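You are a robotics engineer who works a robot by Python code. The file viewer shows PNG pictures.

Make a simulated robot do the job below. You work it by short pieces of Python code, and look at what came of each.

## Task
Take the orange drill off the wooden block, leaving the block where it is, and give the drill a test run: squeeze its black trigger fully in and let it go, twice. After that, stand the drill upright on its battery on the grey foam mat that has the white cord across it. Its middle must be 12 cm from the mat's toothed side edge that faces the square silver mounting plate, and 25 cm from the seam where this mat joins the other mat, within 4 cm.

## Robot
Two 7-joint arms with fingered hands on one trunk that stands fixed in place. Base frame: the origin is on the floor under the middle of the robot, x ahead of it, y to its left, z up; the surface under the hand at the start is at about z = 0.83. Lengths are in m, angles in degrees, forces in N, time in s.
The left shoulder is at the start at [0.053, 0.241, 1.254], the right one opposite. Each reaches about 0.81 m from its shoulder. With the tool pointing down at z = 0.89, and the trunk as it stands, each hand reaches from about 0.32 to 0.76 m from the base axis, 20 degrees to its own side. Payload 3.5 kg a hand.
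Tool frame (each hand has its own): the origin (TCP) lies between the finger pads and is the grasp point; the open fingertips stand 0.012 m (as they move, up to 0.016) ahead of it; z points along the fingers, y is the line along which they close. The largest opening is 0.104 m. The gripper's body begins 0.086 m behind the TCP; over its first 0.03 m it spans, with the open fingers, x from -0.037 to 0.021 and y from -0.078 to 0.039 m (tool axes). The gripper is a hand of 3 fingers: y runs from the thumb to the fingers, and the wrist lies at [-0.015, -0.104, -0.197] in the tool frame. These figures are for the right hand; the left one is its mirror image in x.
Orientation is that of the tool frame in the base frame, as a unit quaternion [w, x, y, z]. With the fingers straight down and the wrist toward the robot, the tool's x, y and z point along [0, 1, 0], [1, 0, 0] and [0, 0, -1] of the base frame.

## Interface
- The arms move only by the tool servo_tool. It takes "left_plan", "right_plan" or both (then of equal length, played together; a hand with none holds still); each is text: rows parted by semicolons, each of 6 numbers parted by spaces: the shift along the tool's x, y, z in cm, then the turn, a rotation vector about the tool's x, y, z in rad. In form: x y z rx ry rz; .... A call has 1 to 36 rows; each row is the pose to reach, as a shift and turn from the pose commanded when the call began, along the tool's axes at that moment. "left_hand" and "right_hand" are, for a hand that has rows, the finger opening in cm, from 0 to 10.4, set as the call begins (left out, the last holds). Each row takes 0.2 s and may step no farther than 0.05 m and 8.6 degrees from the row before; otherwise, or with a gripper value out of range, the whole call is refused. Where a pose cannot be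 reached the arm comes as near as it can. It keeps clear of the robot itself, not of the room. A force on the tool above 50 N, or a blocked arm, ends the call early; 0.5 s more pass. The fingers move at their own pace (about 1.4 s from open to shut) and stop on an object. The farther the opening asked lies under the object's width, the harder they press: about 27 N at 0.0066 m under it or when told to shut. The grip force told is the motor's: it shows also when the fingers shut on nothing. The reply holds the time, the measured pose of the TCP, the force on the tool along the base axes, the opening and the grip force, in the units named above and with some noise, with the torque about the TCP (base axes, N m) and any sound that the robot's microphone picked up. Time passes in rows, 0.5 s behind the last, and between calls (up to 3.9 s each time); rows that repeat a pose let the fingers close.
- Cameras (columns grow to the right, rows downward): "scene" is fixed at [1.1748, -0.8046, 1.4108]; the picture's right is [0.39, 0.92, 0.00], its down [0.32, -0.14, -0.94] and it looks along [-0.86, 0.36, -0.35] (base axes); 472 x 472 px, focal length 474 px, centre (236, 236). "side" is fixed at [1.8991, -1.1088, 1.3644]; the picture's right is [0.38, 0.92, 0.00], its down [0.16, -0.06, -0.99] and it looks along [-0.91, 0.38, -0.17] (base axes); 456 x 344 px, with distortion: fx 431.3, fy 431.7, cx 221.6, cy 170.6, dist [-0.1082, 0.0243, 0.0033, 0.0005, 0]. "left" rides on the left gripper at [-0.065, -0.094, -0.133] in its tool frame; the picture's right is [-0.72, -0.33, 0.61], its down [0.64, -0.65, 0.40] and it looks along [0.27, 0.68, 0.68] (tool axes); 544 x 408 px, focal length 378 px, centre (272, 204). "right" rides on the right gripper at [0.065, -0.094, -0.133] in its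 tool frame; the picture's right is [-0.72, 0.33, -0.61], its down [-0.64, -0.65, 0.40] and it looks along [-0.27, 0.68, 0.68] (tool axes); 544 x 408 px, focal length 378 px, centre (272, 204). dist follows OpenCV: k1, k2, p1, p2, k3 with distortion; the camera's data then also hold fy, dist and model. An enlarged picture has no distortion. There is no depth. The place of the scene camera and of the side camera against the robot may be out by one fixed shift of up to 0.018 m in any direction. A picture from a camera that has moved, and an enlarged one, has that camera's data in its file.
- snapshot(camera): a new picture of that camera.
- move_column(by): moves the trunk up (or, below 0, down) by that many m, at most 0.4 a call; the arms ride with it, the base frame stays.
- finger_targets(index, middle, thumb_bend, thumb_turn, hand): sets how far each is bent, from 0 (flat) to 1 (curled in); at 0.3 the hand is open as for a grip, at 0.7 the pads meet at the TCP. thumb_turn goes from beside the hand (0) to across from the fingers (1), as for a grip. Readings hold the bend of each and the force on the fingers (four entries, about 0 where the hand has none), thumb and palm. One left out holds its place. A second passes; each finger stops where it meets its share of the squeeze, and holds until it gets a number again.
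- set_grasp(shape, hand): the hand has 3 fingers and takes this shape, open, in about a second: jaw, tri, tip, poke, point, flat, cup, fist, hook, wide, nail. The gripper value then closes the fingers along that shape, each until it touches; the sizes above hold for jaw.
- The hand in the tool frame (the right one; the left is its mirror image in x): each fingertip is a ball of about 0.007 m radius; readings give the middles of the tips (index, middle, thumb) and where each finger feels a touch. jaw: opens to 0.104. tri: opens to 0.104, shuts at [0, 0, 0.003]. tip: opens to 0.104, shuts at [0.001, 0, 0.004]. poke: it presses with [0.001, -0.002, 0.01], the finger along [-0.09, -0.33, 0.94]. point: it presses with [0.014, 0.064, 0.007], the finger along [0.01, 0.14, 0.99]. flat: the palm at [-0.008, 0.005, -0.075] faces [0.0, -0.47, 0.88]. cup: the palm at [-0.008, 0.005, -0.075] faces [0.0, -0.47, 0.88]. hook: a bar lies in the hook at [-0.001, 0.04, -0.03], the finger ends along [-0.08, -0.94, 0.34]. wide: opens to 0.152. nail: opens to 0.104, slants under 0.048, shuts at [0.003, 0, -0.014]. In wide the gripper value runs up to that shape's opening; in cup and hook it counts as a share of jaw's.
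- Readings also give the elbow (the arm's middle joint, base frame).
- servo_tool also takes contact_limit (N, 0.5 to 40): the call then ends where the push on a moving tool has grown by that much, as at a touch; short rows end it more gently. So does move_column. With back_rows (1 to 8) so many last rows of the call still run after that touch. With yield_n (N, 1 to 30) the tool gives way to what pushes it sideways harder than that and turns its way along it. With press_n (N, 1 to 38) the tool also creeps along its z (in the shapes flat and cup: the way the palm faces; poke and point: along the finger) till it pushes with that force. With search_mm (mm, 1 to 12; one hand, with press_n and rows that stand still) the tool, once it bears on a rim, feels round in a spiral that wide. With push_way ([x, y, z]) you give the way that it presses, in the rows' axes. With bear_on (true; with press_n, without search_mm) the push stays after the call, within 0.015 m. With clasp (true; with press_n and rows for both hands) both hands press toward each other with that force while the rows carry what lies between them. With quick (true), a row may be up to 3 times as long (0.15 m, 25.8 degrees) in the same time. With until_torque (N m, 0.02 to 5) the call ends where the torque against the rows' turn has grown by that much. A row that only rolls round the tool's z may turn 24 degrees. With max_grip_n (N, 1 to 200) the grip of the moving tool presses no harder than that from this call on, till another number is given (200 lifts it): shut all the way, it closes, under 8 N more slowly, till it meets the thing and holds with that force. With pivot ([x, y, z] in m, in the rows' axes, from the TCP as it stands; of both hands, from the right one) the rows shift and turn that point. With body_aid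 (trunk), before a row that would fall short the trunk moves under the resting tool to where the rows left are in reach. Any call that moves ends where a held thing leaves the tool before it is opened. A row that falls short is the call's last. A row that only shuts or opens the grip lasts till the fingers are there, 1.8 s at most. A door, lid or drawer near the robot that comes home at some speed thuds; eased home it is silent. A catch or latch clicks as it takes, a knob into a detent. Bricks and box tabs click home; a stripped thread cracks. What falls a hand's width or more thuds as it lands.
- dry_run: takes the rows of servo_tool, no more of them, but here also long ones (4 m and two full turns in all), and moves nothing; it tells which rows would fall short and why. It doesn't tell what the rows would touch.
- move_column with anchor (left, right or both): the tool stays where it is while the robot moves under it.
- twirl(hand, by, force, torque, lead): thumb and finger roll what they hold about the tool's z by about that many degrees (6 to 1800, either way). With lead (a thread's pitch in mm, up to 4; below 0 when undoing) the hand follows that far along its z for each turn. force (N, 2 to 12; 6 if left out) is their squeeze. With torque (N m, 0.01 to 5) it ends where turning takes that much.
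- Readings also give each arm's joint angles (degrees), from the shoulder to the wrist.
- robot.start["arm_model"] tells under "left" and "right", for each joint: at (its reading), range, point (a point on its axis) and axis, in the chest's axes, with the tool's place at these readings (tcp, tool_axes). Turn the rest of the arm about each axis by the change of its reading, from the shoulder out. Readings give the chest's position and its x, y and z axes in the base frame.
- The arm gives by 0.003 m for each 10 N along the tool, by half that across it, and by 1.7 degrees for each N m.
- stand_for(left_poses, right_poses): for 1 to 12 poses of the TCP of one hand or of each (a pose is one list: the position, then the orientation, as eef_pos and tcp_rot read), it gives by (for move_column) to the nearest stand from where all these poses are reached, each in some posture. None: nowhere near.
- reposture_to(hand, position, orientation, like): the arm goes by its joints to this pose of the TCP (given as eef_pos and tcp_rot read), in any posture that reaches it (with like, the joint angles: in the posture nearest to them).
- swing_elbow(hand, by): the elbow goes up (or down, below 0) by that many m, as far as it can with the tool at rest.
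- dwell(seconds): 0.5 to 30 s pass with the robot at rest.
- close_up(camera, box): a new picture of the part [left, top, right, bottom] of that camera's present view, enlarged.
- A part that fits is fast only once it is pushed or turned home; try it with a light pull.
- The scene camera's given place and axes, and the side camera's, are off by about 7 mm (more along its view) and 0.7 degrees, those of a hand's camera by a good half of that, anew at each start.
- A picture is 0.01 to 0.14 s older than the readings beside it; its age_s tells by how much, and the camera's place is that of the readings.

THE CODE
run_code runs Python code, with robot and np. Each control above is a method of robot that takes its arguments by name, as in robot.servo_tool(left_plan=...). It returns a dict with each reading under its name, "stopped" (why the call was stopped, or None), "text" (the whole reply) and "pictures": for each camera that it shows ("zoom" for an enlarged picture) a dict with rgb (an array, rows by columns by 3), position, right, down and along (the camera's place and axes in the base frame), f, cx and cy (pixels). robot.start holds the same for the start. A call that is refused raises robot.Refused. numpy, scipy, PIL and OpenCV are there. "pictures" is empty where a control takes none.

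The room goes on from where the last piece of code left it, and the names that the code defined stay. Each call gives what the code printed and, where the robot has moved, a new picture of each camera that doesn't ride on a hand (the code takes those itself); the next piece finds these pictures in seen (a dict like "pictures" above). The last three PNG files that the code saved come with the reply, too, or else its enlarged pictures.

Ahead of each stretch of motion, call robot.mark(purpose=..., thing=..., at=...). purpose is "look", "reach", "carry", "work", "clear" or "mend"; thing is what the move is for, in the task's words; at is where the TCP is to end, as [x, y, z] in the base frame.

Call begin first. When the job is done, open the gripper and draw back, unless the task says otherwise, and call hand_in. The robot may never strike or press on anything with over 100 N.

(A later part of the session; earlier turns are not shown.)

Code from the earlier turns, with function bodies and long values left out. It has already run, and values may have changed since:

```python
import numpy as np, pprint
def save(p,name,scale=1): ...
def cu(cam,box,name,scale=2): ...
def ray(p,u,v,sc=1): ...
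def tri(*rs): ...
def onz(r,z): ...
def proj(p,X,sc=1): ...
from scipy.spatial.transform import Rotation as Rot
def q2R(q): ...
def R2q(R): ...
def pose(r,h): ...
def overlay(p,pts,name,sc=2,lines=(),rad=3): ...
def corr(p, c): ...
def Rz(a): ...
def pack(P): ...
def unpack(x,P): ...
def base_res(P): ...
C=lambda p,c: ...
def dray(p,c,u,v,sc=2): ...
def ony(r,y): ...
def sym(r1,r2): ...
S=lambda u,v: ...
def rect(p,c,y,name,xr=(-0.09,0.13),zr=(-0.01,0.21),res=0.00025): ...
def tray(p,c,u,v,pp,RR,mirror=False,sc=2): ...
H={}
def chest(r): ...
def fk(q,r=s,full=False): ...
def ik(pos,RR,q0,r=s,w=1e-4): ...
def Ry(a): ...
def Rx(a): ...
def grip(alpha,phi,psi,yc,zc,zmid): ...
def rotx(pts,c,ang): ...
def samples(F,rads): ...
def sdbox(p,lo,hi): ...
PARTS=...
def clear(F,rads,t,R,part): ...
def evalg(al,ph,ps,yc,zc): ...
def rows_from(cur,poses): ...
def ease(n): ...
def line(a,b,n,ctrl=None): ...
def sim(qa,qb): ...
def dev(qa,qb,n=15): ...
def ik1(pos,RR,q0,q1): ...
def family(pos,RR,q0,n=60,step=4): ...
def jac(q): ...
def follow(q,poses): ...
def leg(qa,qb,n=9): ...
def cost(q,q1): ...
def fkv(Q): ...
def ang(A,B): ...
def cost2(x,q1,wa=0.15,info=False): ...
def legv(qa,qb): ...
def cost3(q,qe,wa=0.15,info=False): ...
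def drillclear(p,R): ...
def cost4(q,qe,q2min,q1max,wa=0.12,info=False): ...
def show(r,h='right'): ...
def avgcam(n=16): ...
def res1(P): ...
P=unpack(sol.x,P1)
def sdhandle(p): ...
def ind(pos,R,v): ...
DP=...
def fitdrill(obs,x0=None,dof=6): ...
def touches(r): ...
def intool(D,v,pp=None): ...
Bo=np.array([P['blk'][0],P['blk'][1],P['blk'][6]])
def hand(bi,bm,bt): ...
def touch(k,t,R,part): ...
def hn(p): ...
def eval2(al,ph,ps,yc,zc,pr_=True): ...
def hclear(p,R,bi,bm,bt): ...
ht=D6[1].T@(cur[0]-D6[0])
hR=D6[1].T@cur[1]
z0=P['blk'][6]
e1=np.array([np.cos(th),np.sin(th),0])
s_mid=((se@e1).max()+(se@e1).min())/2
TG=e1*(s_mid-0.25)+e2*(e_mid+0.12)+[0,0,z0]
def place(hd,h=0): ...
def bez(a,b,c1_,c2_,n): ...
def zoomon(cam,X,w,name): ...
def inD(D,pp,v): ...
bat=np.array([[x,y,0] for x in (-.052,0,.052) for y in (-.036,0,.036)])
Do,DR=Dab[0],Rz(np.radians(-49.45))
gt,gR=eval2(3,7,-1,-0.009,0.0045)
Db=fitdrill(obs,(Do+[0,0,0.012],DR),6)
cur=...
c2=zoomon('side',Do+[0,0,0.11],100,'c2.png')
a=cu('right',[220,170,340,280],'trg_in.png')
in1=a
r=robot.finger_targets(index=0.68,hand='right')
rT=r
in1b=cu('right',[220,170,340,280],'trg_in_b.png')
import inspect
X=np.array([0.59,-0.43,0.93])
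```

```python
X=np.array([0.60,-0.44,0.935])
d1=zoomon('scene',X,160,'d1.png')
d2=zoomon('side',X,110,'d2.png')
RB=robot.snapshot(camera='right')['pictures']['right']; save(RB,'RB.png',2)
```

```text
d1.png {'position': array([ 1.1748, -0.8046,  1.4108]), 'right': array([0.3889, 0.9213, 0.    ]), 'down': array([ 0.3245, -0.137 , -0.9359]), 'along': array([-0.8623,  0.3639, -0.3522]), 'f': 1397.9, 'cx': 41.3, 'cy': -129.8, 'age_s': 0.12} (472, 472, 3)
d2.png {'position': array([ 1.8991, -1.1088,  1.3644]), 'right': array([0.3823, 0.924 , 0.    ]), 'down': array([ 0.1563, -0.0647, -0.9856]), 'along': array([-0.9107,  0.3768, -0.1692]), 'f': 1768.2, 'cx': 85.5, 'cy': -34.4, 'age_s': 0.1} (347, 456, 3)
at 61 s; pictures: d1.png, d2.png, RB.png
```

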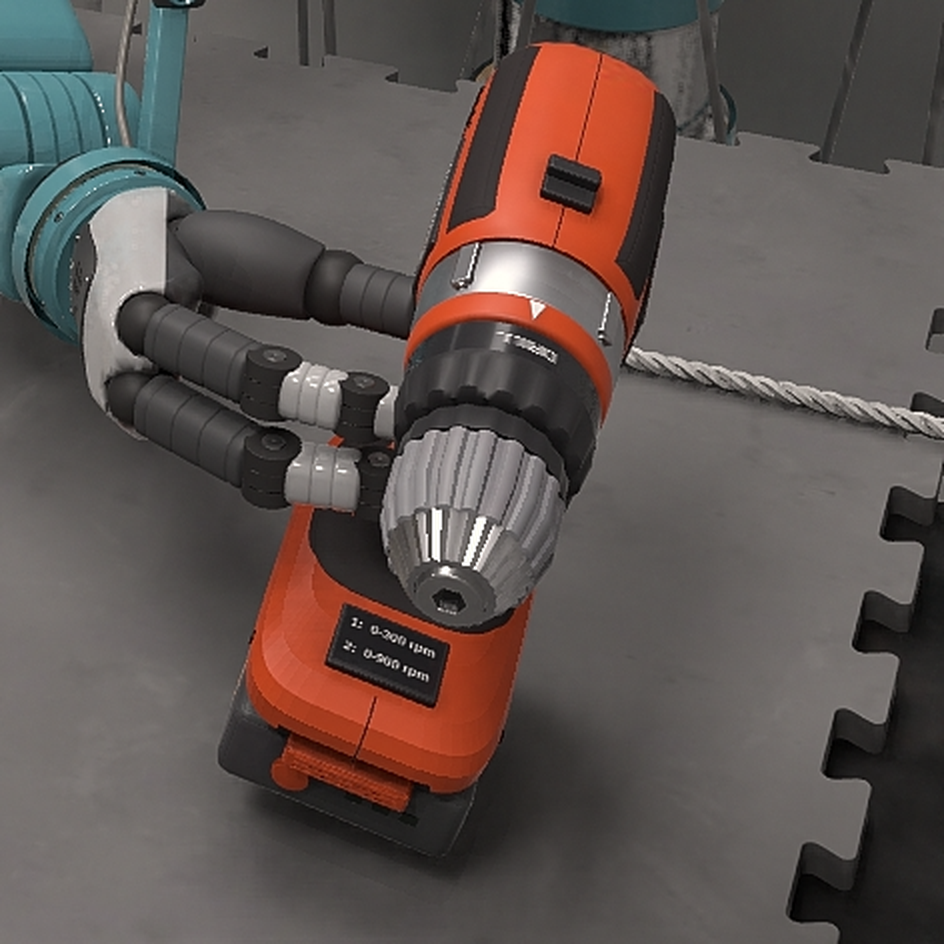

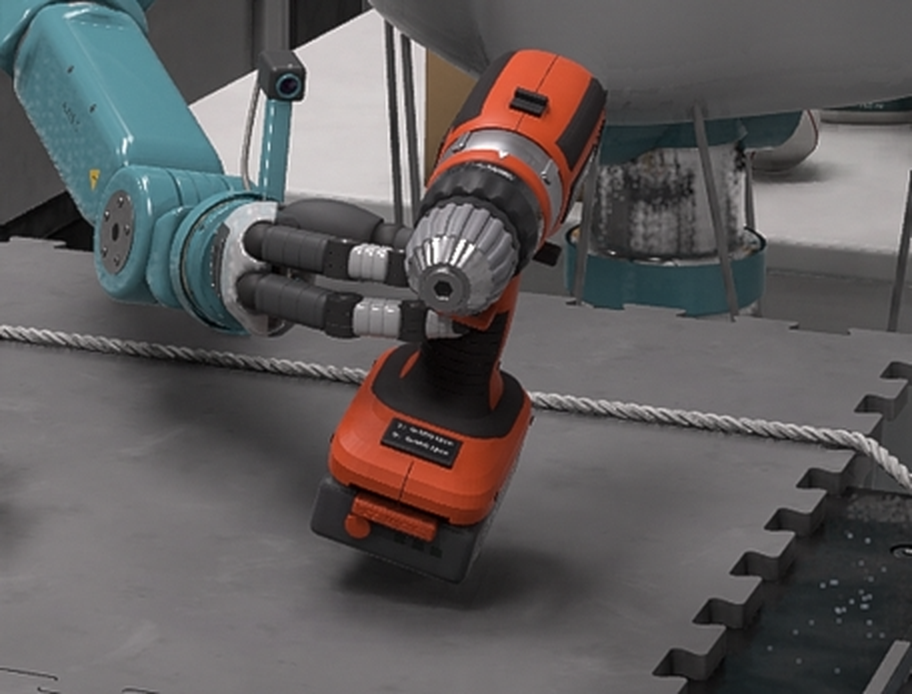

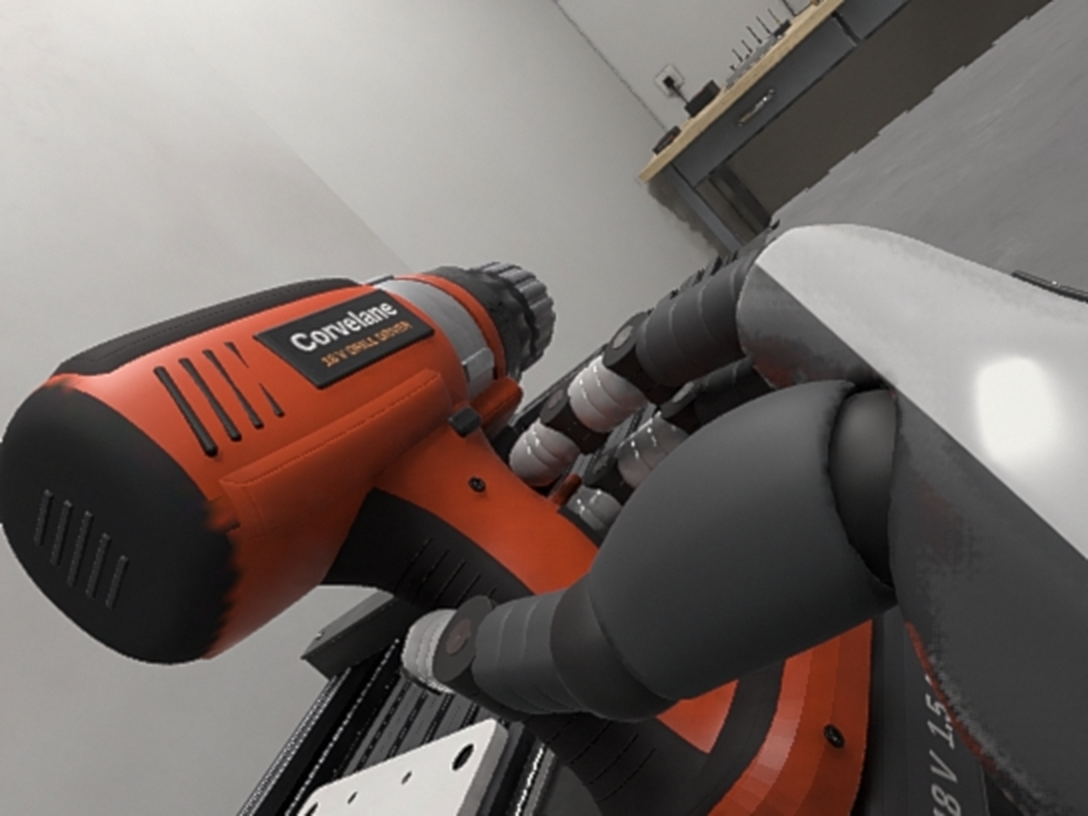

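```python
print(P.keys())
obs=[(d1,'scene','chuck',(447,600),2),(d2,'side','chuck',(441,289),1.5),(RB,'right','s1R',(477,485),1.5),(RB,'right','brR',(834,737),2),(in1b,'right','s1R',(237,535),5),(d2,'side','br',(531,420),3),(d2,'side','bf',(508,478),4)]
D=fitdrill(obs,(Do+[0,0,0.02],DR),6)
pp=pose(rT,'right')
for n,v in zip('imt',rT['right_fingertips']): print(n,inD(D,pp,v).round(4))
for n,v in zip('imt',rT['right_touch']): print('touch',n,inD(D,pp,v).round(4))
print('tool in drill',((pp[0]-D[0])@D[1]).round(4)); print((D[1].T@pp[1]).round(3))
print('sole min z',(D[0]+bat@D[1].T)[:,2].min())
print('ht,hR',ht,hR)
from PIL import Image,ImageDraw
def ov(p,c,D,name):
    im=Image.fromarray(p['rgb']).resize((p['rgb'].shape[1]*2,p['rgb'].shape[0]*2),Image.LANCZOS);d=ImageDraw.Draw(im)
    for k,v in list(DP.items())+[('b',b) for b in bat]:
        u,w=proj(C(p,c),D[0]+D[1]@v,2); d.ellipse([u-2,w-2,u+2,w+2],outline=(0,255,0)); 
        if k!='b': d.text((u+4,w),k,fill=(0,255,255))
    im.save(name)
ov(d1,'scene',D,'o1.png');ov(d2,'side',D,'o2.png');ov(in1b,'right',D,'o3.png')
```

```text
dict_keys(['scene', 'side', 'right', 'blk', 'dr', 'scr', 'teeth', 'tipoff', 'chuck', 'seamend', 'topz', 's1', 's2', 'lip', 'dA', 'trg'])
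res [ 0.7  0.   0.4 -0.3 -0.4 -1.4  0.6  1.7 -0.6 -1.   1.4  1.2 -2.9  5.3] sd [0.001  0.0006 0.0003 0.0055 0.0055 0.0046]
origin [ 0.5682 -0.451   0.8586] ypr [-41.25   9.94 -16.22]
i [ 0.0091 -0.0163  0.1164]
m [ 0.0095 -0.0046  0.0976]
t [-0.0444 -0.0013  0.1034]
touch i [ 0.0131 -0.0099  0.115 ]
touch m [ 0.0074 -0.0033  0.1002]
touch t [-0.0381 -0.0009  0.1031]
tool in drill [-0.0158 -0.012   0.1027]
[[-0.29   0.938  0.19 ]
 [-0.261 -0.269  0.927]
 [ 0.921  0.219  0.323]]
sole min z 0.8397470729841328
ht,hR [-0.0272 -0.002   0.1069] [[-0.1247  0.9871  0.1004]
 [-0.0592 -0.1084  0.9923]
 [ 0.9904  0.1178  0.072 ]]
at 61 s; pictures: o1.png, o2.png, o3.png
```

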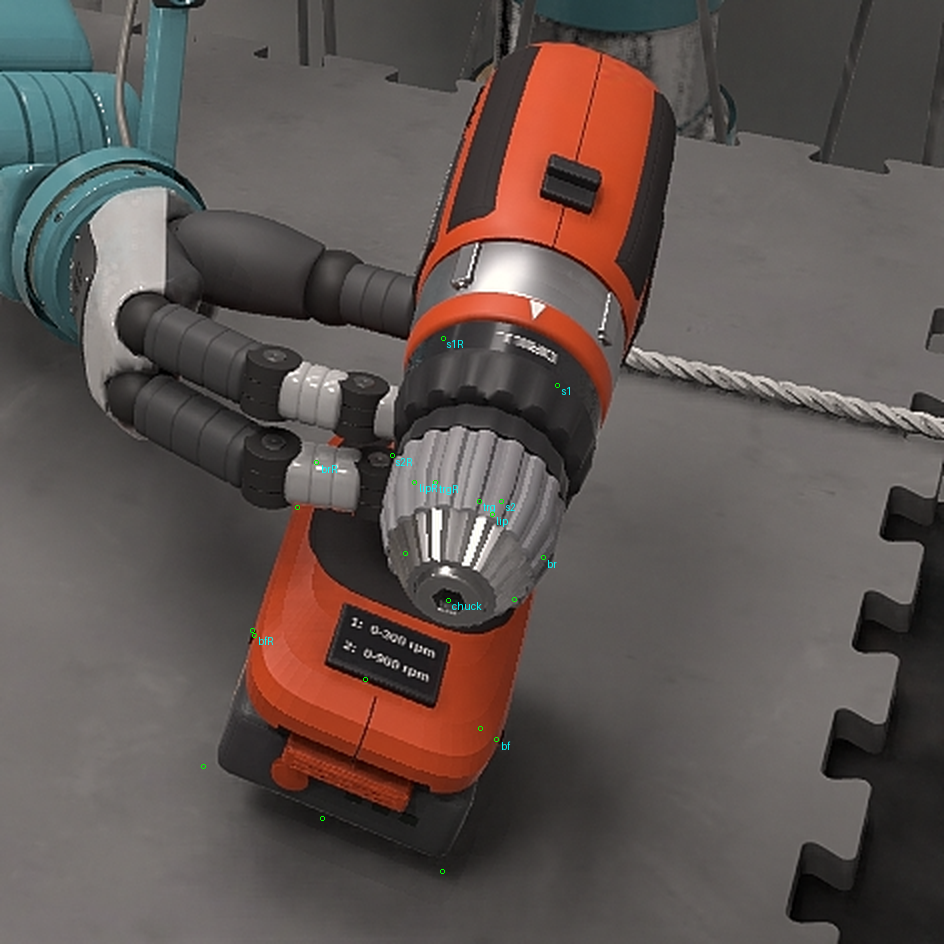

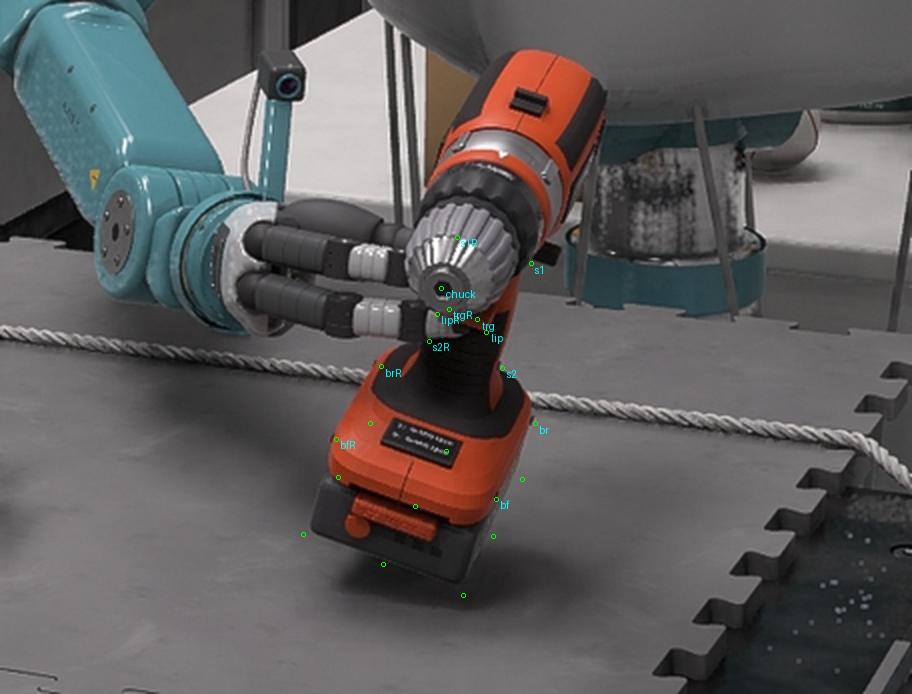

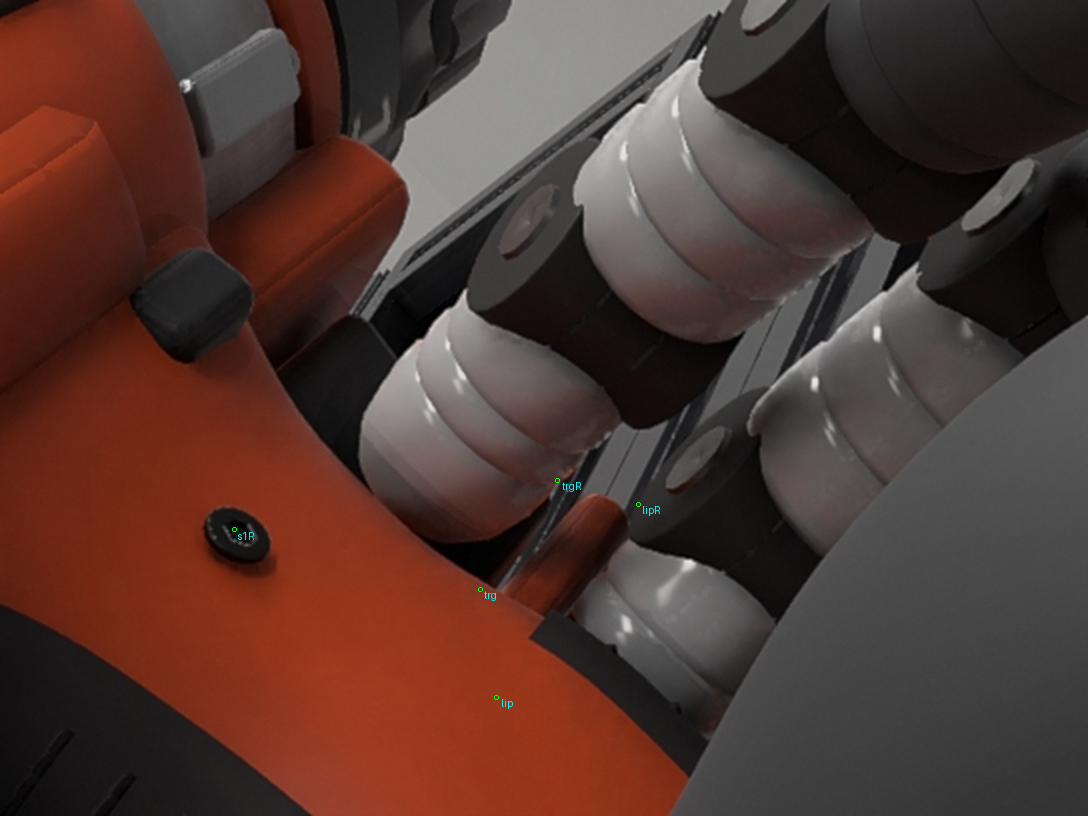

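```python
import linecache
ks=[k for k in linecache.cache if not k.endswith('.py') or 'piece' in k or 'code' in k][-12:]
print(ks)
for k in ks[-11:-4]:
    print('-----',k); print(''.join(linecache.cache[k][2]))
```

```text
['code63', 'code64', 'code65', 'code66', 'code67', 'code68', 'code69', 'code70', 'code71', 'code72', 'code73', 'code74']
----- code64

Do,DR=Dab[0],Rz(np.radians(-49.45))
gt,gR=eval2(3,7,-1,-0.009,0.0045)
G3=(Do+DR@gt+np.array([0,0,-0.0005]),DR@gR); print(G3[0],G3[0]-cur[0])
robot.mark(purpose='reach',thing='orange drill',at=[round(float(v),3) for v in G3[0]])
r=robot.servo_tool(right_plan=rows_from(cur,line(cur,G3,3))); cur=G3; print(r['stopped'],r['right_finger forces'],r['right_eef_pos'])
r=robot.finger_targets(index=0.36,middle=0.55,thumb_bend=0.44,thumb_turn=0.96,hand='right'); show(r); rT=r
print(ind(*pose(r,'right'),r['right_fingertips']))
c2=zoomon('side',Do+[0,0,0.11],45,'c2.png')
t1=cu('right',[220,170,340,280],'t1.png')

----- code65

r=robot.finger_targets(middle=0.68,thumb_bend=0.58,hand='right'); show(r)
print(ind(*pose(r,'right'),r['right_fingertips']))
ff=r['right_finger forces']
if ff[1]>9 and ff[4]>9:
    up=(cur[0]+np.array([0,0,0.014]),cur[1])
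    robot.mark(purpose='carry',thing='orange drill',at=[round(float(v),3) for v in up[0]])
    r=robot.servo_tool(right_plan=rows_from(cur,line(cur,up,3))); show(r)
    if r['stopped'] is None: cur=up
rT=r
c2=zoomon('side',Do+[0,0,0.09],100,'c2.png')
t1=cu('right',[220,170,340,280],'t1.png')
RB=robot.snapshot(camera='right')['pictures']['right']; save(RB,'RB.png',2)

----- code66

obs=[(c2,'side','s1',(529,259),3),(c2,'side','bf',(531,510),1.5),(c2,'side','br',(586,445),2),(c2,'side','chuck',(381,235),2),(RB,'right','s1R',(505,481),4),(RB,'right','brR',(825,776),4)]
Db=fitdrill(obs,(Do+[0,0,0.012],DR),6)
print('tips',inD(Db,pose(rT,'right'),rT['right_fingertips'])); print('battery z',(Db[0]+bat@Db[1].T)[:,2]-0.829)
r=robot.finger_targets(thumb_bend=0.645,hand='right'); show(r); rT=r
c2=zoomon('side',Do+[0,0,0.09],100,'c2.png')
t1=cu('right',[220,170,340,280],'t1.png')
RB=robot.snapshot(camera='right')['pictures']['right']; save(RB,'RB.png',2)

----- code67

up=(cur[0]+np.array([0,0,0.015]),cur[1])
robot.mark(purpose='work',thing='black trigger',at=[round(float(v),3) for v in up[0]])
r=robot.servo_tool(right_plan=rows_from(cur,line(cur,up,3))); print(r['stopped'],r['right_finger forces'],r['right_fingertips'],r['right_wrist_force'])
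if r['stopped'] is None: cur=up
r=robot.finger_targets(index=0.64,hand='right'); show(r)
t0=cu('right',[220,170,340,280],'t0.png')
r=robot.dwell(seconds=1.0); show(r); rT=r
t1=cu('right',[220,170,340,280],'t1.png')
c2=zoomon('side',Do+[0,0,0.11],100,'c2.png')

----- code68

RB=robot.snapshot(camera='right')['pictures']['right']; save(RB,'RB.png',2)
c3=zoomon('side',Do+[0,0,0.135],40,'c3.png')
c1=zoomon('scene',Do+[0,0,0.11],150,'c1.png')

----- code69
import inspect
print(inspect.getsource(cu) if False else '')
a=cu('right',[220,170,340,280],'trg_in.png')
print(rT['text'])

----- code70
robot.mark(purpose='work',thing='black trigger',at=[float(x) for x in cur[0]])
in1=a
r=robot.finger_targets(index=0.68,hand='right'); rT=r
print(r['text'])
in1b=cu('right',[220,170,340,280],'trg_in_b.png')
at 61 s; pictures: none, as the robot has not moved
```

```python
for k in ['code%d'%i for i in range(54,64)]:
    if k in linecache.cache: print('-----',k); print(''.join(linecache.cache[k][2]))
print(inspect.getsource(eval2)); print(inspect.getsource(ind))
print('gt,gR',gt,gR)
print('Db',Db[0],Rot.from_matrix(Db[1]).as_euler('ZYX',degrees=True))
```

```text
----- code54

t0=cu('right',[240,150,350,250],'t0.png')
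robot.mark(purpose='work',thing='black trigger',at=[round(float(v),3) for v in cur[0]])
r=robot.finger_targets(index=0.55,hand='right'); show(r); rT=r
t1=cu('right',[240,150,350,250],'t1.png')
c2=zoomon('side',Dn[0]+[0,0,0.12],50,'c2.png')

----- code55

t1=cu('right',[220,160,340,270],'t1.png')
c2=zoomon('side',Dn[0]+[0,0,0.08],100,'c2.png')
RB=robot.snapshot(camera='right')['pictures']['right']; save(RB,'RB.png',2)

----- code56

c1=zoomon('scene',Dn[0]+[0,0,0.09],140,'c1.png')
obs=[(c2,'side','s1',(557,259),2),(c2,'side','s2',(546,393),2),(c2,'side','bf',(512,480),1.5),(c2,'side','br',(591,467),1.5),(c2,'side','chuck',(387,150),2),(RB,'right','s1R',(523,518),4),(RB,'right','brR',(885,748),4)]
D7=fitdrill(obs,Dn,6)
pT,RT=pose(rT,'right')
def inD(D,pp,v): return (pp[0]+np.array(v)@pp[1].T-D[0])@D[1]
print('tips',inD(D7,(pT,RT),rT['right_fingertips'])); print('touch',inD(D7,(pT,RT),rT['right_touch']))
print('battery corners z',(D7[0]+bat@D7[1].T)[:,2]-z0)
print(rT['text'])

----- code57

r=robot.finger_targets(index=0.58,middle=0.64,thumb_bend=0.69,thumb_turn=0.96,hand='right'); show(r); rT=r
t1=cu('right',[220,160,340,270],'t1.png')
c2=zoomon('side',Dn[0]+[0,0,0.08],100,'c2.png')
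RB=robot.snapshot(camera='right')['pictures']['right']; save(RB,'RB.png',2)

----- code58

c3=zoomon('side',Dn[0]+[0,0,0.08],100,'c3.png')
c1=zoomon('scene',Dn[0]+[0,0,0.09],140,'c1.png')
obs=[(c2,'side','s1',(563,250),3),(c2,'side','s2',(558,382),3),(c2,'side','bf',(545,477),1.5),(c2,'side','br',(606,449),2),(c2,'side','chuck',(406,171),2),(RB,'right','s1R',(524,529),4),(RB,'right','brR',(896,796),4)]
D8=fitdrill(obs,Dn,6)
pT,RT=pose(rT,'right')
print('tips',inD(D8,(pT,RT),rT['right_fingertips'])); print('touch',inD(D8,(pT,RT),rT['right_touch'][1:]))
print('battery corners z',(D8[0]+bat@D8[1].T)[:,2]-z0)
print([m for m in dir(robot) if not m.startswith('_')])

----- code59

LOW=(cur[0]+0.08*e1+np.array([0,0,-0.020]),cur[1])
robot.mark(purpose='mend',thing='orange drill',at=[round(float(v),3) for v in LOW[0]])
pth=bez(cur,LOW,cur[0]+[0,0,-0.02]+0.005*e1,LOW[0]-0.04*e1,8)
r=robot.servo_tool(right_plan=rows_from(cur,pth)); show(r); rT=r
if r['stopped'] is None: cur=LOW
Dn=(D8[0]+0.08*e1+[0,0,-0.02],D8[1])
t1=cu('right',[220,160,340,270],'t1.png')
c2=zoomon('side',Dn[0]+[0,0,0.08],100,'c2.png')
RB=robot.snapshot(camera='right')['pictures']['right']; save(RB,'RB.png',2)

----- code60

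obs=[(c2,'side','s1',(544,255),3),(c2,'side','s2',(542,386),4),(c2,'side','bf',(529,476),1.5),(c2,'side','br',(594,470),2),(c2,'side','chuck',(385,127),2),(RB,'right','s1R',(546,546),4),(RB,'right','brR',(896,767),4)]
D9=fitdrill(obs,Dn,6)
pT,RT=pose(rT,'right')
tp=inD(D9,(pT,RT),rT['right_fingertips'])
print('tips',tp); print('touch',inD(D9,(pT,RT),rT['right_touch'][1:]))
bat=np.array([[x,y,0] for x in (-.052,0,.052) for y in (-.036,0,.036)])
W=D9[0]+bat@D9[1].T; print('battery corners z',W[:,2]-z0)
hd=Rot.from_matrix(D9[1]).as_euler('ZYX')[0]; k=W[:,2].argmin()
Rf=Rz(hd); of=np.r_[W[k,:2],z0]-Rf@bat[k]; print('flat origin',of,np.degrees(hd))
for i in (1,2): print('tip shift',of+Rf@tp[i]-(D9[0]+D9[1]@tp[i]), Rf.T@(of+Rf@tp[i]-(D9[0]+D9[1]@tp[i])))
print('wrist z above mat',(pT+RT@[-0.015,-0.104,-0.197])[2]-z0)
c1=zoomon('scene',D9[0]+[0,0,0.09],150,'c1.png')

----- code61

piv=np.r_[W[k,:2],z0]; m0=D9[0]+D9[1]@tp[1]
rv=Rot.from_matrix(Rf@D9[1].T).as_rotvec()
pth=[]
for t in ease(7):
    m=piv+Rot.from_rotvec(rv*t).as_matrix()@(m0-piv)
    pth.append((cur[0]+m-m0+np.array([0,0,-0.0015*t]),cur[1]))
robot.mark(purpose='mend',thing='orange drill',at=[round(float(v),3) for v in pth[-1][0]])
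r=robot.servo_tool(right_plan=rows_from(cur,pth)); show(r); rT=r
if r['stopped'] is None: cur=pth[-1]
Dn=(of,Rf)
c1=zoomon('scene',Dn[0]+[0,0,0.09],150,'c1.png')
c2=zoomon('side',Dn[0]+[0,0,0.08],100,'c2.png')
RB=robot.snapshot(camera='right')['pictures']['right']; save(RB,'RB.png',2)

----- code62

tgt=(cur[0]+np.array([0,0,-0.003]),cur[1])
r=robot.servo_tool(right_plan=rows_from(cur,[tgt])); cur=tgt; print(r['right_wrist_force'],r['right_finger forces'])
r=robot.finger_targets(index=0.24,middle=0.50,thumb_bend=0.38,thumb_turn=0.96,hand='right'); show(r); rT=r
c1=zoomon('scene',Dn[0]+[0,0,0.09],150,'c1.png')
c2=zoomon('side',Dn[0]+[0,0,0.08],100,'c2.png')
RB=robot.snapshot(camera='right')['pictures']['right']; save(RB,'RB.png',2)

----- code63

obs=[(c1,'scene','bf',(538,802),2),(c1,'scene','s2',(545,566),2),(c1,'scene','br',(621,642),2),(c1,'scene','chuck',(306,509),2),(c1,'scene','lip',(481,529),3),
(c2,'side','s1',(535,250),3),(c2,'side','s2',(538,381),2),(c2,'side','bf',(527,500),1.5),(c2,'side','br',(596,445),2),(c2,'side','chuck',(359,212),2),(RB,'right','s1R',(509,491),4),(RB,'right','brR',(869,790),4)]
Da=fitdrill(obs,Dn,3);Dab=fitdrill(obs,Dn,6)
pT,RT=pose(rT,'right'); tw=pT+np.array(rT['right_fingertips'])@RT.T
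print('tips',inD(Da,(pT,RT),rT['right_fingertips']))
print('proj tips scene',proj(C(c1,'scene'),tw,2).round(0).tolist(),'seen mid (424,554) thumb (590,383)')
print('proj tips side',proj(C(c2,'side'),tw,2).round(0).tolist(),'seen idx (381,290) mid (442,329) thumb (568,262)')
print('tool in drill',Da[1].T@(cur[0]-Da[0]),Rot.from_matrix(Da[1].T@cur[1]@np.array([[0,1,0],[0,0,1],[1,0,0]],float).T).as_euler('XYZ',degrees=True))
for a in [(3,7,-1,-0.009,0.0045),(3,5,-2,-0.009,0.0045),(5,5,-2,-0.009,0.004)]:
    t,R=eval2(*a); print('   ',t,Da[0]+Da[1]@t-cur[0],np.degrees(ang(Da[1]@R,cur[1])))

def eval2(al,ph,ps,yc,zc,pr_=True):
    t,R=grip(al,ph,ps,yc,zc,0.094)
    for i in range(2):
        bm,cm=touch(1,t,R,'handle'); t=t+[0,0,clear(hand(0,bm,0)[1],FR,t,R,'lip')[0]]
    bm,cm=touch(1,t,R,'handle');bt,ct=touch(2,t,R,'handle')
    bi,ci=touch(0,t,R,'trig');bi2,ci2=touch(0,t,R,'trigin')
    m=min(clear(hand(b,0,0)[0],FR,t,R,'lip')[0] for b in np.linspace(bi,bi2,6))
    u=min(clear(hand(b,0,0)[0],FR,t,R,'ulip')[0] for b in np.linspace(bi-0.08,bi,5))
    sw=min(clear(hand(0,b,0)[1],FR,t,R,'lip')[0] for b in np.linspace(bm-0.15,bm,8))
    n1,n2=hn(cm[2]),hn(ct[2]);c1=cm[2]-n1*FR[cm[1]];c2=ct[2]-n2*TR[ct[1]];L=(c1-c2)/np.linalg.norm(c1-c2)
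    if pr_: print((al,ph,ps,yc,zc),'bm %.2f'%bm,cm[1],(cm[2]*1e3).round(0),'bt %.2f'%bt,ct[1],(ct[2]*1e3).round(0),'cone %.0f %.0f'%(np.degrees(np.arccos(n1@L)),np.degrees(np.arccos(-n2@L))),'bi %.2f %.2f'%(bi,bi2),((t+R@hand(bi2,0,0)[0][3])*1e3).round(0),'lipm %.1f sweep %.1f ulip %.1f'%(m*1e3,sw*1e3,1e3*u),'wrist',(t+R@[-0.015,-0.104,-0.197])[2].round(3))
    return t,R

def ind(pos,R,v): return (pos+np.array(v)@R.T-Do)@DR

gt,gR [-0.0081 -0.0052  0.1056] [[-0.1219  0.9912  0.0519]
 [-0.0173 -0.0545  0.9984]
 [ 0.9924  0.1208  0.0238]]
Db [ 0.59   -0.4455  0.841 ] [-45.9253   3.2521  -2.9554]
at 61 s; pictures: none, as the robot has not moved
```

```python
obs=[(c2,'side','chuck',(405,247),2),(c2,'side','bf',(520,525),1.5),(c2,'side','br',(577,461),2),(c2,'side','s2',(532,396),3),(c2,'side','s1',(546,272),3),(in1,'right','s1R',(279,607),5)]
D1=fitdrill(obs,(Do+[0,0,0.03],DR),6)
tips1=[[0.0102, 0.0351, 0.0054], [-0.0133, 0.0201, 0.0074], [0.0042, -0.0326, 0.0055]]; tc1=[[0.0115, 0.0314, 0.0073], [-0.0114, 0.0156, 0.0082], [0.0025, -0.027, 0.0066]]
print(inD(D1,pp,tips1).round(4)); print(inD(D1,pp,tc1).round(4))
print('tool in drill',((pp[0]-D1[0])@D1[1]).round(4)); print((D1[1].T@pp[1]).round(3))
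print('after lift: tool in drill', ((pp[0]-[0,0,0.015]-Db[0])@Db[1]).round(4)); print((Db[1].T@pp[1]).round(3))
print(PARTS,H)
for a in [(3,7,-1,-0.009,0.0045),(3,7,8,-0.009,0.0045),(3,7,15,-0.009,0.0045),(3,7,20,-0.009,0.0045),(-3,7,12,-0.009,0.0045),(3,7,12,-0.009,0.002),(3,2,12,-0.009,0.002)]:
    eval2(*a)
```

```text
res [ 0.2  0.2 -0.5 -0.   0.5  0.4  0.2 -0.3  0.8 -1.6  0.4  0. ] sd [0.001  0.0006 0.0002 0.0048 0.0057 0.0057]
origin [ 0.5775 -0.4479  0.8546] ypr [-46.32   3.43  -9.15]
[[ 0.023  -0.0099  0.1232]
 [ 0.0127 -0.0021  0.0983]
 [-0.0422  0.0005  0.1066]]
[[ 0.0193 -0.0077  0.1242]
 [ 0.0081 -0.001   0.0996]
 [-0.0363  0.0011  0.1061]]
tool in drill [-0.0101 -0.0087  0.1067]
[[-0.18   0.978  0.108]
 [-0.161 -0.137  0.977]
 [ 0.97   0.158  0.182]]
after lift: tool in drill [-0.0166 -0.0076  0.1047]
[[-0.177  0.978  0.115]
 [-0.054 -0.126  0.991]
 [ 0.983  0.169  0.076]]
{'lip': ([0.0, -0.0111, 0.1047], [0.0207, 0.0111, 0.1077]), 'ulip': ([0, -0.011, 0.131], [0.038, 0.011, 0.139]), 'trig': ([0, -0.007, 0.11], [0.0245, 0.007, 0.131]), 'trigin': ([0, -0.007, 0.11], [0.015, 0.007, 0.131]), 'sw': ([-0.013, -0.023, 0.129], [-0.002, 0.023, 0.136])} {'iK': array([ 0.012 ,  0.0309, -0.0801]), 'iP': array([ 0.0088,  0.0449, -0.0372]), 'iD': array([ 0.0078,  0.0538, -0.0133]), 'iT': array([0.0061, 0.0583, 0.0027]), 'mK': array([-0.0101,  0.0361, -0.0808]), 'mP': array([-0.0103,  0.0637, -0.0426]), 'mD': array([-0.0107,  0.0662, -0.012 ]), 'mT': array([-0.0112,  0.06  ,  0.0046]), 'tD': array([ 0.0017, -0.0529, -0.0192]), 'tT': array([-0.0002, -0.06  ,  0.0022])}
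(3, 7, -1, -0.009, 0.0045) bm 0.59 2 [15. -1. 97.] bt 0.48 2 [-44.  -1. 105.] cone 1 2 bi 0.44 0.51 [ 22.   0. 116.] lipm 1.0 sweep 0.0 ulip 5.7 wrist 0.073
(3, 7, 8, -0.009, 0.0045) bm 0.60 2 [14. -1. 95.] bt 0.48 2 [-45.  -1. 103.] cone 2 2 bi 0.43 0.51 [ 22.   4. 113.] lipm -1.4 sweep 0.1 ulip 3.9 wrist 0.102
(3, 7, 15, -0.009, 0.0045) bm 0.60 2 [14. -0. 93.] bt 0.48 2 [-45.   0. 102.] cone 1 1 bi 0.42 0.50 [ 24.   6. 111.] lipm -2.6 sweep -0.0 ulip 2.8 wrist 0.124
(3, 7, 20, -0.009, 0.0045) bm 0.60 2 [14. -0. 92.] bt 0.47 2 [-45.   1. 100.] cone 2 1 bi 0.41 0.50 [ 24.   8. 109.] lipm -3.2 sweep -0.1 ulip 1.7 wrist 0.14
(-3, 7, 12, -0.009, 0.0045) bm 0.60 2 [14.  3. 95.] bt 0.48 2 [-44.  -3. 105.] cone 1 2 bi 0.42 0.51 [ 22.   9. 113.] lipm -1.9 sweep 0.2 ulip 1.5 wrist 0.121
(3, 7, 12, -0.009, 0.002) bm 0.60 2 [14.  2. 93.] bt 0.47 2 [-45.   0. 103.] cone 3 1 bi 0.41 0.50 [ 24.   7. 112.] lipm -1.7 sweep 0.0 ulip 2.8 wrist 0.115
(3, 2, 12, -0.009, 0.002) bm 0.60 2 [14.  2. 95.] bt 0.47 2 [-44.  -1. 109.] cone 8 8 bi 0.43 0.52 [ 23.   7. 112.] lipm -2.0 sweep 0.1 ulip 4.0 wrist 0.127
at 61 s; pictures: none, as the robot has not moved
```

```python
for a in [(-5,7,3,-0.009,0.0038),(-6,7,2,-0.009,0.004),(-6,6,2,-0.009,0.004),(-8,7,0,-0.009,0.004)]:
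    t,R=eval2(*a)
    # shift seen under load last time
    dR=(Db[1].T@pp[1])@gR.T; dt=((pp[0]-[0,0,0.015]-Db[0])@Db[1])-dR@gt
    t2,R2=dR@t+dt,dR@R
    print('    loaded idx first touch',(t2+R2@[0.006,0.043,0.006]).round(4),'full',(t2+R2@[0.008,0.035,0.0054]).round(4))
W=D[0]+bat@D[1].T;k=W[:,2].argmin();hd=Rot.from_matrix(D[1]).as_euler('ZYX')[0]
Rf=Rz(hd); of=np.r_[W[k,:2],z0]-Rf@bat[k]; print('flat',of,np.degrees(hd),'seam',s_mid-(of[:2]@e1[:2]),z0)
nt,nR=eval2(-6,7,2,-0.009,0.004)
for dy in (0,-5,-10,-15):
    Rd=Rz(hd+np.radians(dy)); G=(of+Rd@nt,Rd@nR)
    Rt=Rz(np.radians(-58)); T_=(TG-Rt@[0.008,0,0]+Rt@nt,Rt@nR)
    L0=(G[0]+[0,0,0.0],Rz(np.radians(dy))@cur[1])
    ps=[L0,G,(G[0]+[0,0,0.025],G[1]),(T_[0]+[0,0,0.02],T_[1]),T_]
    r=robot.dry_run(right_plan=rows_from(cur,ps)); print(dy,r['text'][:400])
print(robot.start['arm_model']['right'])
```

```text
(-5, 7, 3, -0.009, 0.0038) bm 0.59 2 [14.  4. 96.] bt 0.48 2 [-44.  -5. 105.] cone 1 1 bi 0.43 0.51 [ 22.   8. 115.] lipm 0.3 sweep 0.0 ulip 2.7 wrist 0.091
    loaded idx first touch [0.0253 0.0022 0.1182] full [0.0171 0.0014 0.1188]
(-6, 7, 2, -0.009, 0.004) bm 0.59 2 [14.  4. 96.] bt 0.48 2 [-44.  -6. 105.] cone 3 1 bi 0.43 0.51 [ 22.   8. 115.] lipm 0.5 sweep 0.0 ulip 2.9 wrist 0.088
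    loaded idx first touch [0.0252 0.0025 0.1183] full [0.017  0.0016 0.1189]
(-6, 6, 2, -0.009, 0.004) bm 0.59 2 [14.  4. 96.] bt 0.48 2 [-44.  -6. 106.] cone 3 2 bi 0.43 0.51 [ 22.   8. 115.] lipm 0.5 sweep 0.0 ulip 3.2 wrist 0.09
    loaded idx first touch [0.0256 0.0024 0.1181] full [0.0174 0.0015 0.1189]
(-8, 7, 0, -0.009, 0.004) bm 0.59 2 [14.  5. 97.] bt 0.48 2 [-44.  -5. 105.] cone 0 0 bi 0.43 0.51 [ 22.   9. 115.] lipm 0.8 sweep 0.0 ulip 3.2 wrist 0.082
    loaded idx first touch [0.025  0.0035 0.1186] full [0.0168 0.0022 0.1192]
flat [ 0.5653 -0.4504  0.8306] -41.24578276055781 seam 0.1838375383779105 0.8306303865587521
(-6, 7, 2, -0.009, 0.004) bm 0.59 2 [14.  4. 96.] bt 0.48 2 [-44.  -6. 105.] cone 3 1 bi 0.43 0.51 [ 22.   8. 115.] lipm 0.5 sweep 0.0 ulip 2.9 wrist 0.088
0 every row is in reach
right fingertips at the last pose, as now bent (base frame): [[0.541, -0.398, 0.946], [0.541, -0.392, 0.924], [0.506, -0.353, 0.939]]
-5 every row is in reach
right fingertips at the last pose, as now bent (base frame): [[0.541, -0.398, 0.946], [0.541, -0.392, 0.924], [0.506, -0.353, 0.939]]
-10 every row is in reach
right fingertips at the last pose, as now bent (base frame): [[0.541, -0.398, 0.946], [0.541, -0.392, 0.924], [0.506, -0.353, 0.939]]
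-15 every row is in reach
right fingertips at the last pose, as now bent (base frame): [[0.541, -0.398, 0.946], [0.541, -0.392, 0.924], [0.506, -0.353, 0.939]]
{'at': [138.48, 24.09, 74.32, 112.46, 79.57, 99.84, 41.77], 'range': [[-66.0, 170.0], [-23.0, 147.0], [-147.0, 147.0], [2.0, 144.0], [-164.0, 164.0], [-115.0, 115.0], [-172.0, 172.0]], 'point': [[0.02, -0.1735, 0.0], [0.02, -0.2405, 0.0], [0.0747, -0.2775, 0.0618], [0.1892, -0.3889, 0.2028], [0.1415, -0.4678, 0.187], [0.0167, -0.5921, 0.1174], [0.0537, -0.5921, 0.0767]], 'axis': [[0.0, -1.0, 0.0], [0.7488, 0.0, -0.6628], [0.6051, -0.4082, 0.6835], [0.6477, -0.2468, -0.7208], [-0.659, -0.6562, -0.3675], [0.4932, -0.746, 0.4475], [0.6721, 0.0001, -0.7405]], 'slides': [False, False, False, False, False, False, False], 'tcp': [0.1387, -0.5769, -0.0695], 'tool_axes': [[0.0, 1.0, 0.0002], [0.9958, 0.0, 0.0911], [0.0911, 0.0002, -0.9958]]}
at 61 s; pictures: scene, side
```

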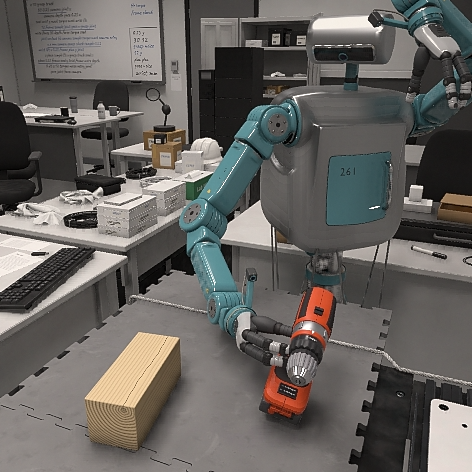

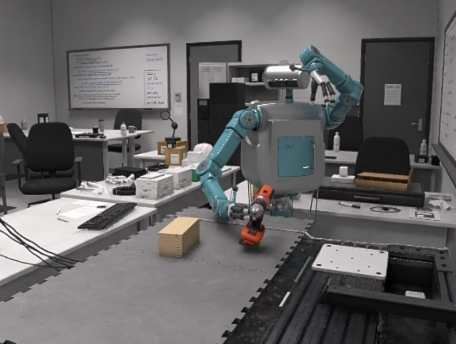

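```python
print('block',Bo,P['blk'])
LOW=(cur[0]+np.array([0,0,-0.012]),cur[1])
robot.mark(purpose='mend',thing='orange drill',at=[round(float(v),3) for v in LOW[0]])
r=robot.servo_tool(right_plan=rows_from(cur,line(cur,LOW,3))); show(r)
if r['stopped'] is None: cur=LOW
r=robot.finger_targets(index=0.30,hand='right'); show(r); rT=r
X=np.array([0.59,-0.44,0.925])
d1=zoomon('scene',X,160,'d1.png')
d2=zoomon('side',X,110,'d2.png')
RB=robot.snapshot(camera='right')['pictures']['right']; save(RB,'RB.png',2)
```

```text
block [ 0.4648 -0.6841  0.8306] [ 0.4648 -0.6841 -0.6279  0.1982  0.084   0.0836  0.8306]
t 61.6 stopped None
  eef_pos [0.5789, -0.4372, 0.9508]
  tcp_rot [-0.188, 0.649, 0.264, 0.688]
  wrist_force [-0.5, 0.1, -9.4]
  ft_torque [0.05, 0.13, -0.02]
  width 0.0411
  grip_force 18.9
  bend [0.53, 0.55, 0.61, 0.99]
  finger forces [5.0, 21.3, 0.0, 0.0, 12.6, 0.0]
  fingertips [[0.0073, 0.0275, 0.0048], [-0.0133, 0.0217, 0.0087], [0.0034, -0.0288, 0.0053]]
  joint angles [11.9, 41.6, -14.5, 68.0, 32.5, 24.5, 97.0]
  elbow [0.1052, -0.4363, 1.0304]
  >> right_touch: [[0.0039, 0.0291, 0.0123], [-0.0116, 0.0202, 0.0123], [0.0021, -0.0237, 0.006]]
  >> right joints allow a turn about the tool's z of: [50.0, -30.0]
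t 62.6 stopped None
  eef_pos [0.5791, -0.4374, 0.9511]
  tcp_rot [-0.188, 0.649, 0.264, 0.688]
  wrist_force [-0.3, -1.2, -9.3]
  ft_torque [0.07, 0.16, -0.02]
  width 0.0575
  grip_force 13.6
  bend [0.38, 0.53, 0.63, 1.0]
  finger forces [0.1, 16.6, 0.0, 0.0, 10.4, 0.0]
  fingertips [[0.0069, 0.0446, 0.0063], [-0.0125, 0.0237, 0.0102], [0.0021, -0.0274, 0.0049]]
  joint angles [12.0, 41.7, -14.5, 68.0, 32.6, 24.5, 97.0]
  elbow [0.1052, -0.4363, 1.0304]
  >> right_mean force: [0.09, 0.17, -8.93]
  >> right_touch: [-, [-0.0121, 0.0212, 0.01], [0.0007, -0.0218, 0.0064]]
d1.png {'position': array([ 1.1748, -0.8046,  1.4108]), 'right': array([0.3889, 0.9213, 0.    ]), 'down': array([ 0.3245, -0.137 , -0.9359]), 'along': array([-0.8623,  0.3639, -0.3522]), 'f': 1397.9, 'cx': 50.1, 'cy': -135.7, 'age_s': 0.109} (472, 472, 3)
d2.png {'position': array([ 1.8991, -1.1088,  1.3644]), 'right': array([0.3823, 0.924 , 0.    ]), 'down': array([ 0.1563, -0.0647, -0.9856]), 'along': array([-0.9107,  0.3768, -0.1692]), 'f': 1768.2, 'cx': 93.8, 'cy': -42.6, 'age_s': 0.122} (347, 456, 3)
at 63 s; pictures: scene, side, d1.png, d2.png, RB.png
```

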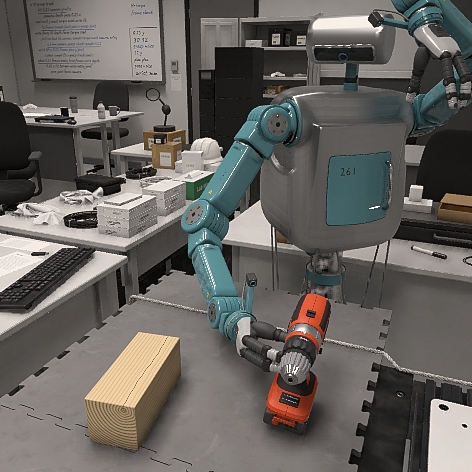

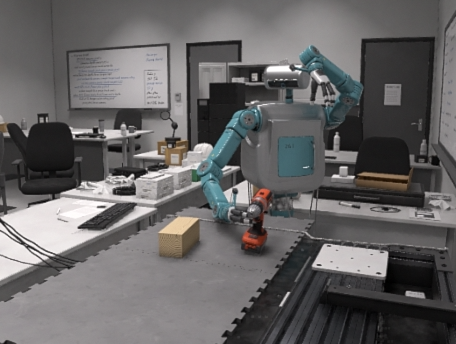

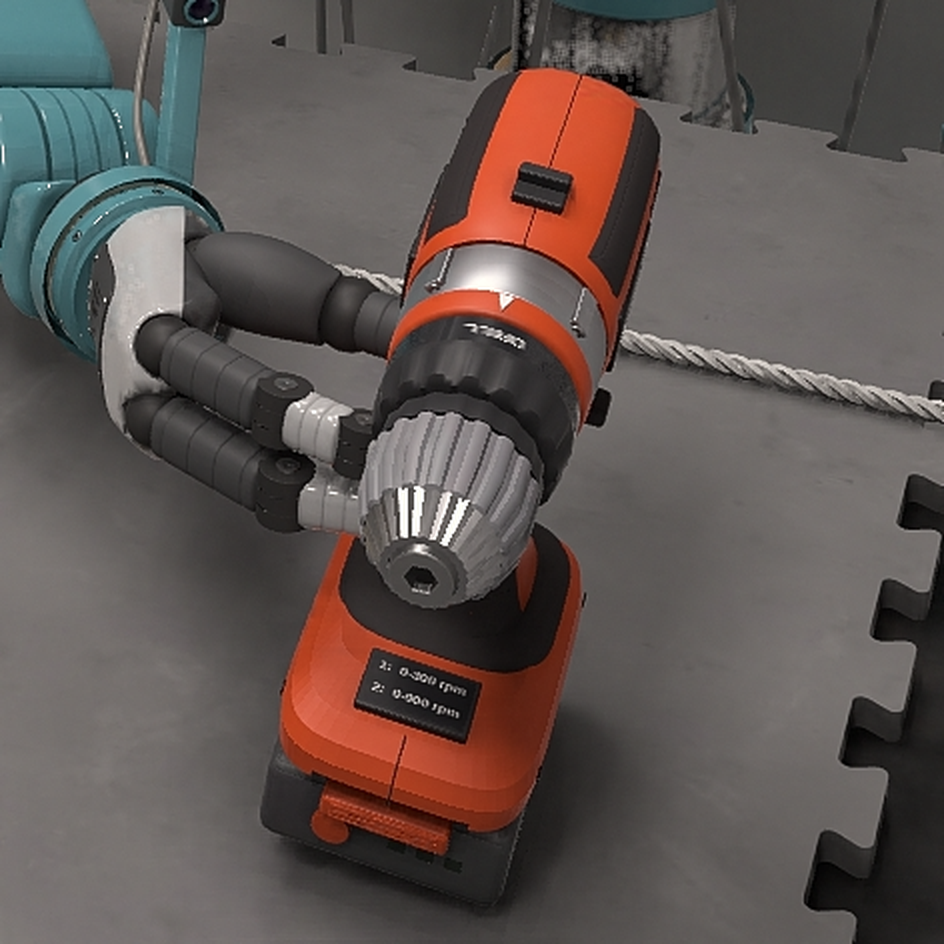

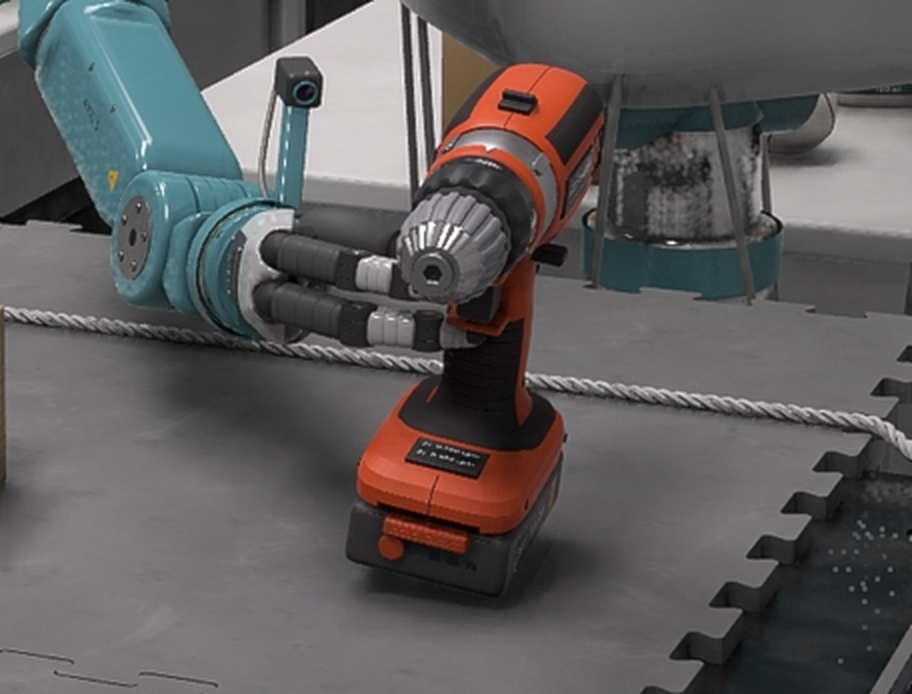

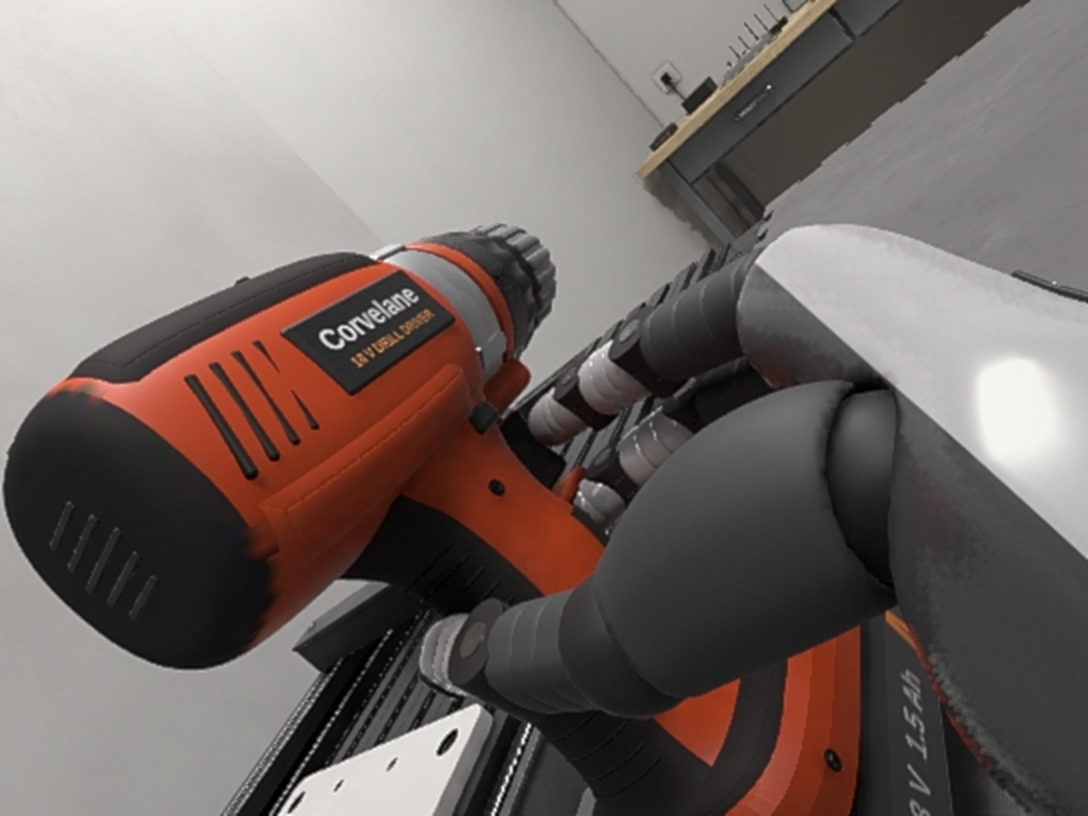

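```python
t1=cu('right',[220,170,340,280],'t1.png')
obs=[(d1,'scene','chuck',(420,577),2),(d1,'scene','br',(583,600),3),(d1,'scene','bf',(540,774),3),(d2,'side','chuck',(431,271),1.5),(d2,'side','br',(565,438),3),(RB,'right','s1R',(497,487),1.5),(RB,'right','brR',(833,761),2)]
D2=fitdrill(obs,(Do+[0,0,0.01],DR),6)
pp=pose(rT,'right')
print(inD(D2,pp,rT['right_fingertips']).round(4))
print('tool in drill',((pp[0]-D2[0])@D2[1]).round(4)); print((D2[1].T@pp[1]).round(3))
print('sole z',((D2[0]+bat@D2[1].T)[:,2]-0.8295).round(4))
print('idx path',inD(D2,pp,[[0.0069,0.0446,0.0063],[0.008,0.035,0.0054]]).round(4))
ov(d2,'side',D2,'o2.png')
```

```text
t1.png {'position': array([ 0.4129, -0.4379,  1.0013]), 'right': array([-0.2281, -0.6902, -0.6867]), 'down': array([-0.0149,  0.7076, -0.7064]), 'along': array([ 0.9735, -0.1509, -0.1717]), 'f': 1401.7, 'cx': 242.3, 'cy': 126.1, 'age_s': 0.103} (408, 544, 3)
res [ 0.3  0.   0.8  0.5 -1.3 -0.   0.6 -0.1  1.2  1.2 -0.2 -1.6  0.5  1.1] sd [0.0007 0.0005 0.0003 0.0045 0.0049 0.0043]
origin [ 0.5827 -0.4468  0.8429] ypr [-42.4    5.55  -8.71]
[[ 0.023  -0.0159  0.1223]
 [ 0.0078 -0.005   0.1004]
 [-0.0453 -0.0016  0.1042]]
tool in drill [-0.0194 -0.0118  0.1063]
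[[-0.216  0.961  0.174]
 [-0.144 -0.208  0.967]
 [ 0.966  0.184  0.183]]
sole z [0.0238 0.0184 0.013  0.0188 0.0134 0.0079 0.0138 0.0083 0.0029]
idx path [[ 0.023  -0.0159  0.1223]
 [ 0.0134 -0.015   0.1214]]
at 63 s; pictures: t1.png, o2.png
```

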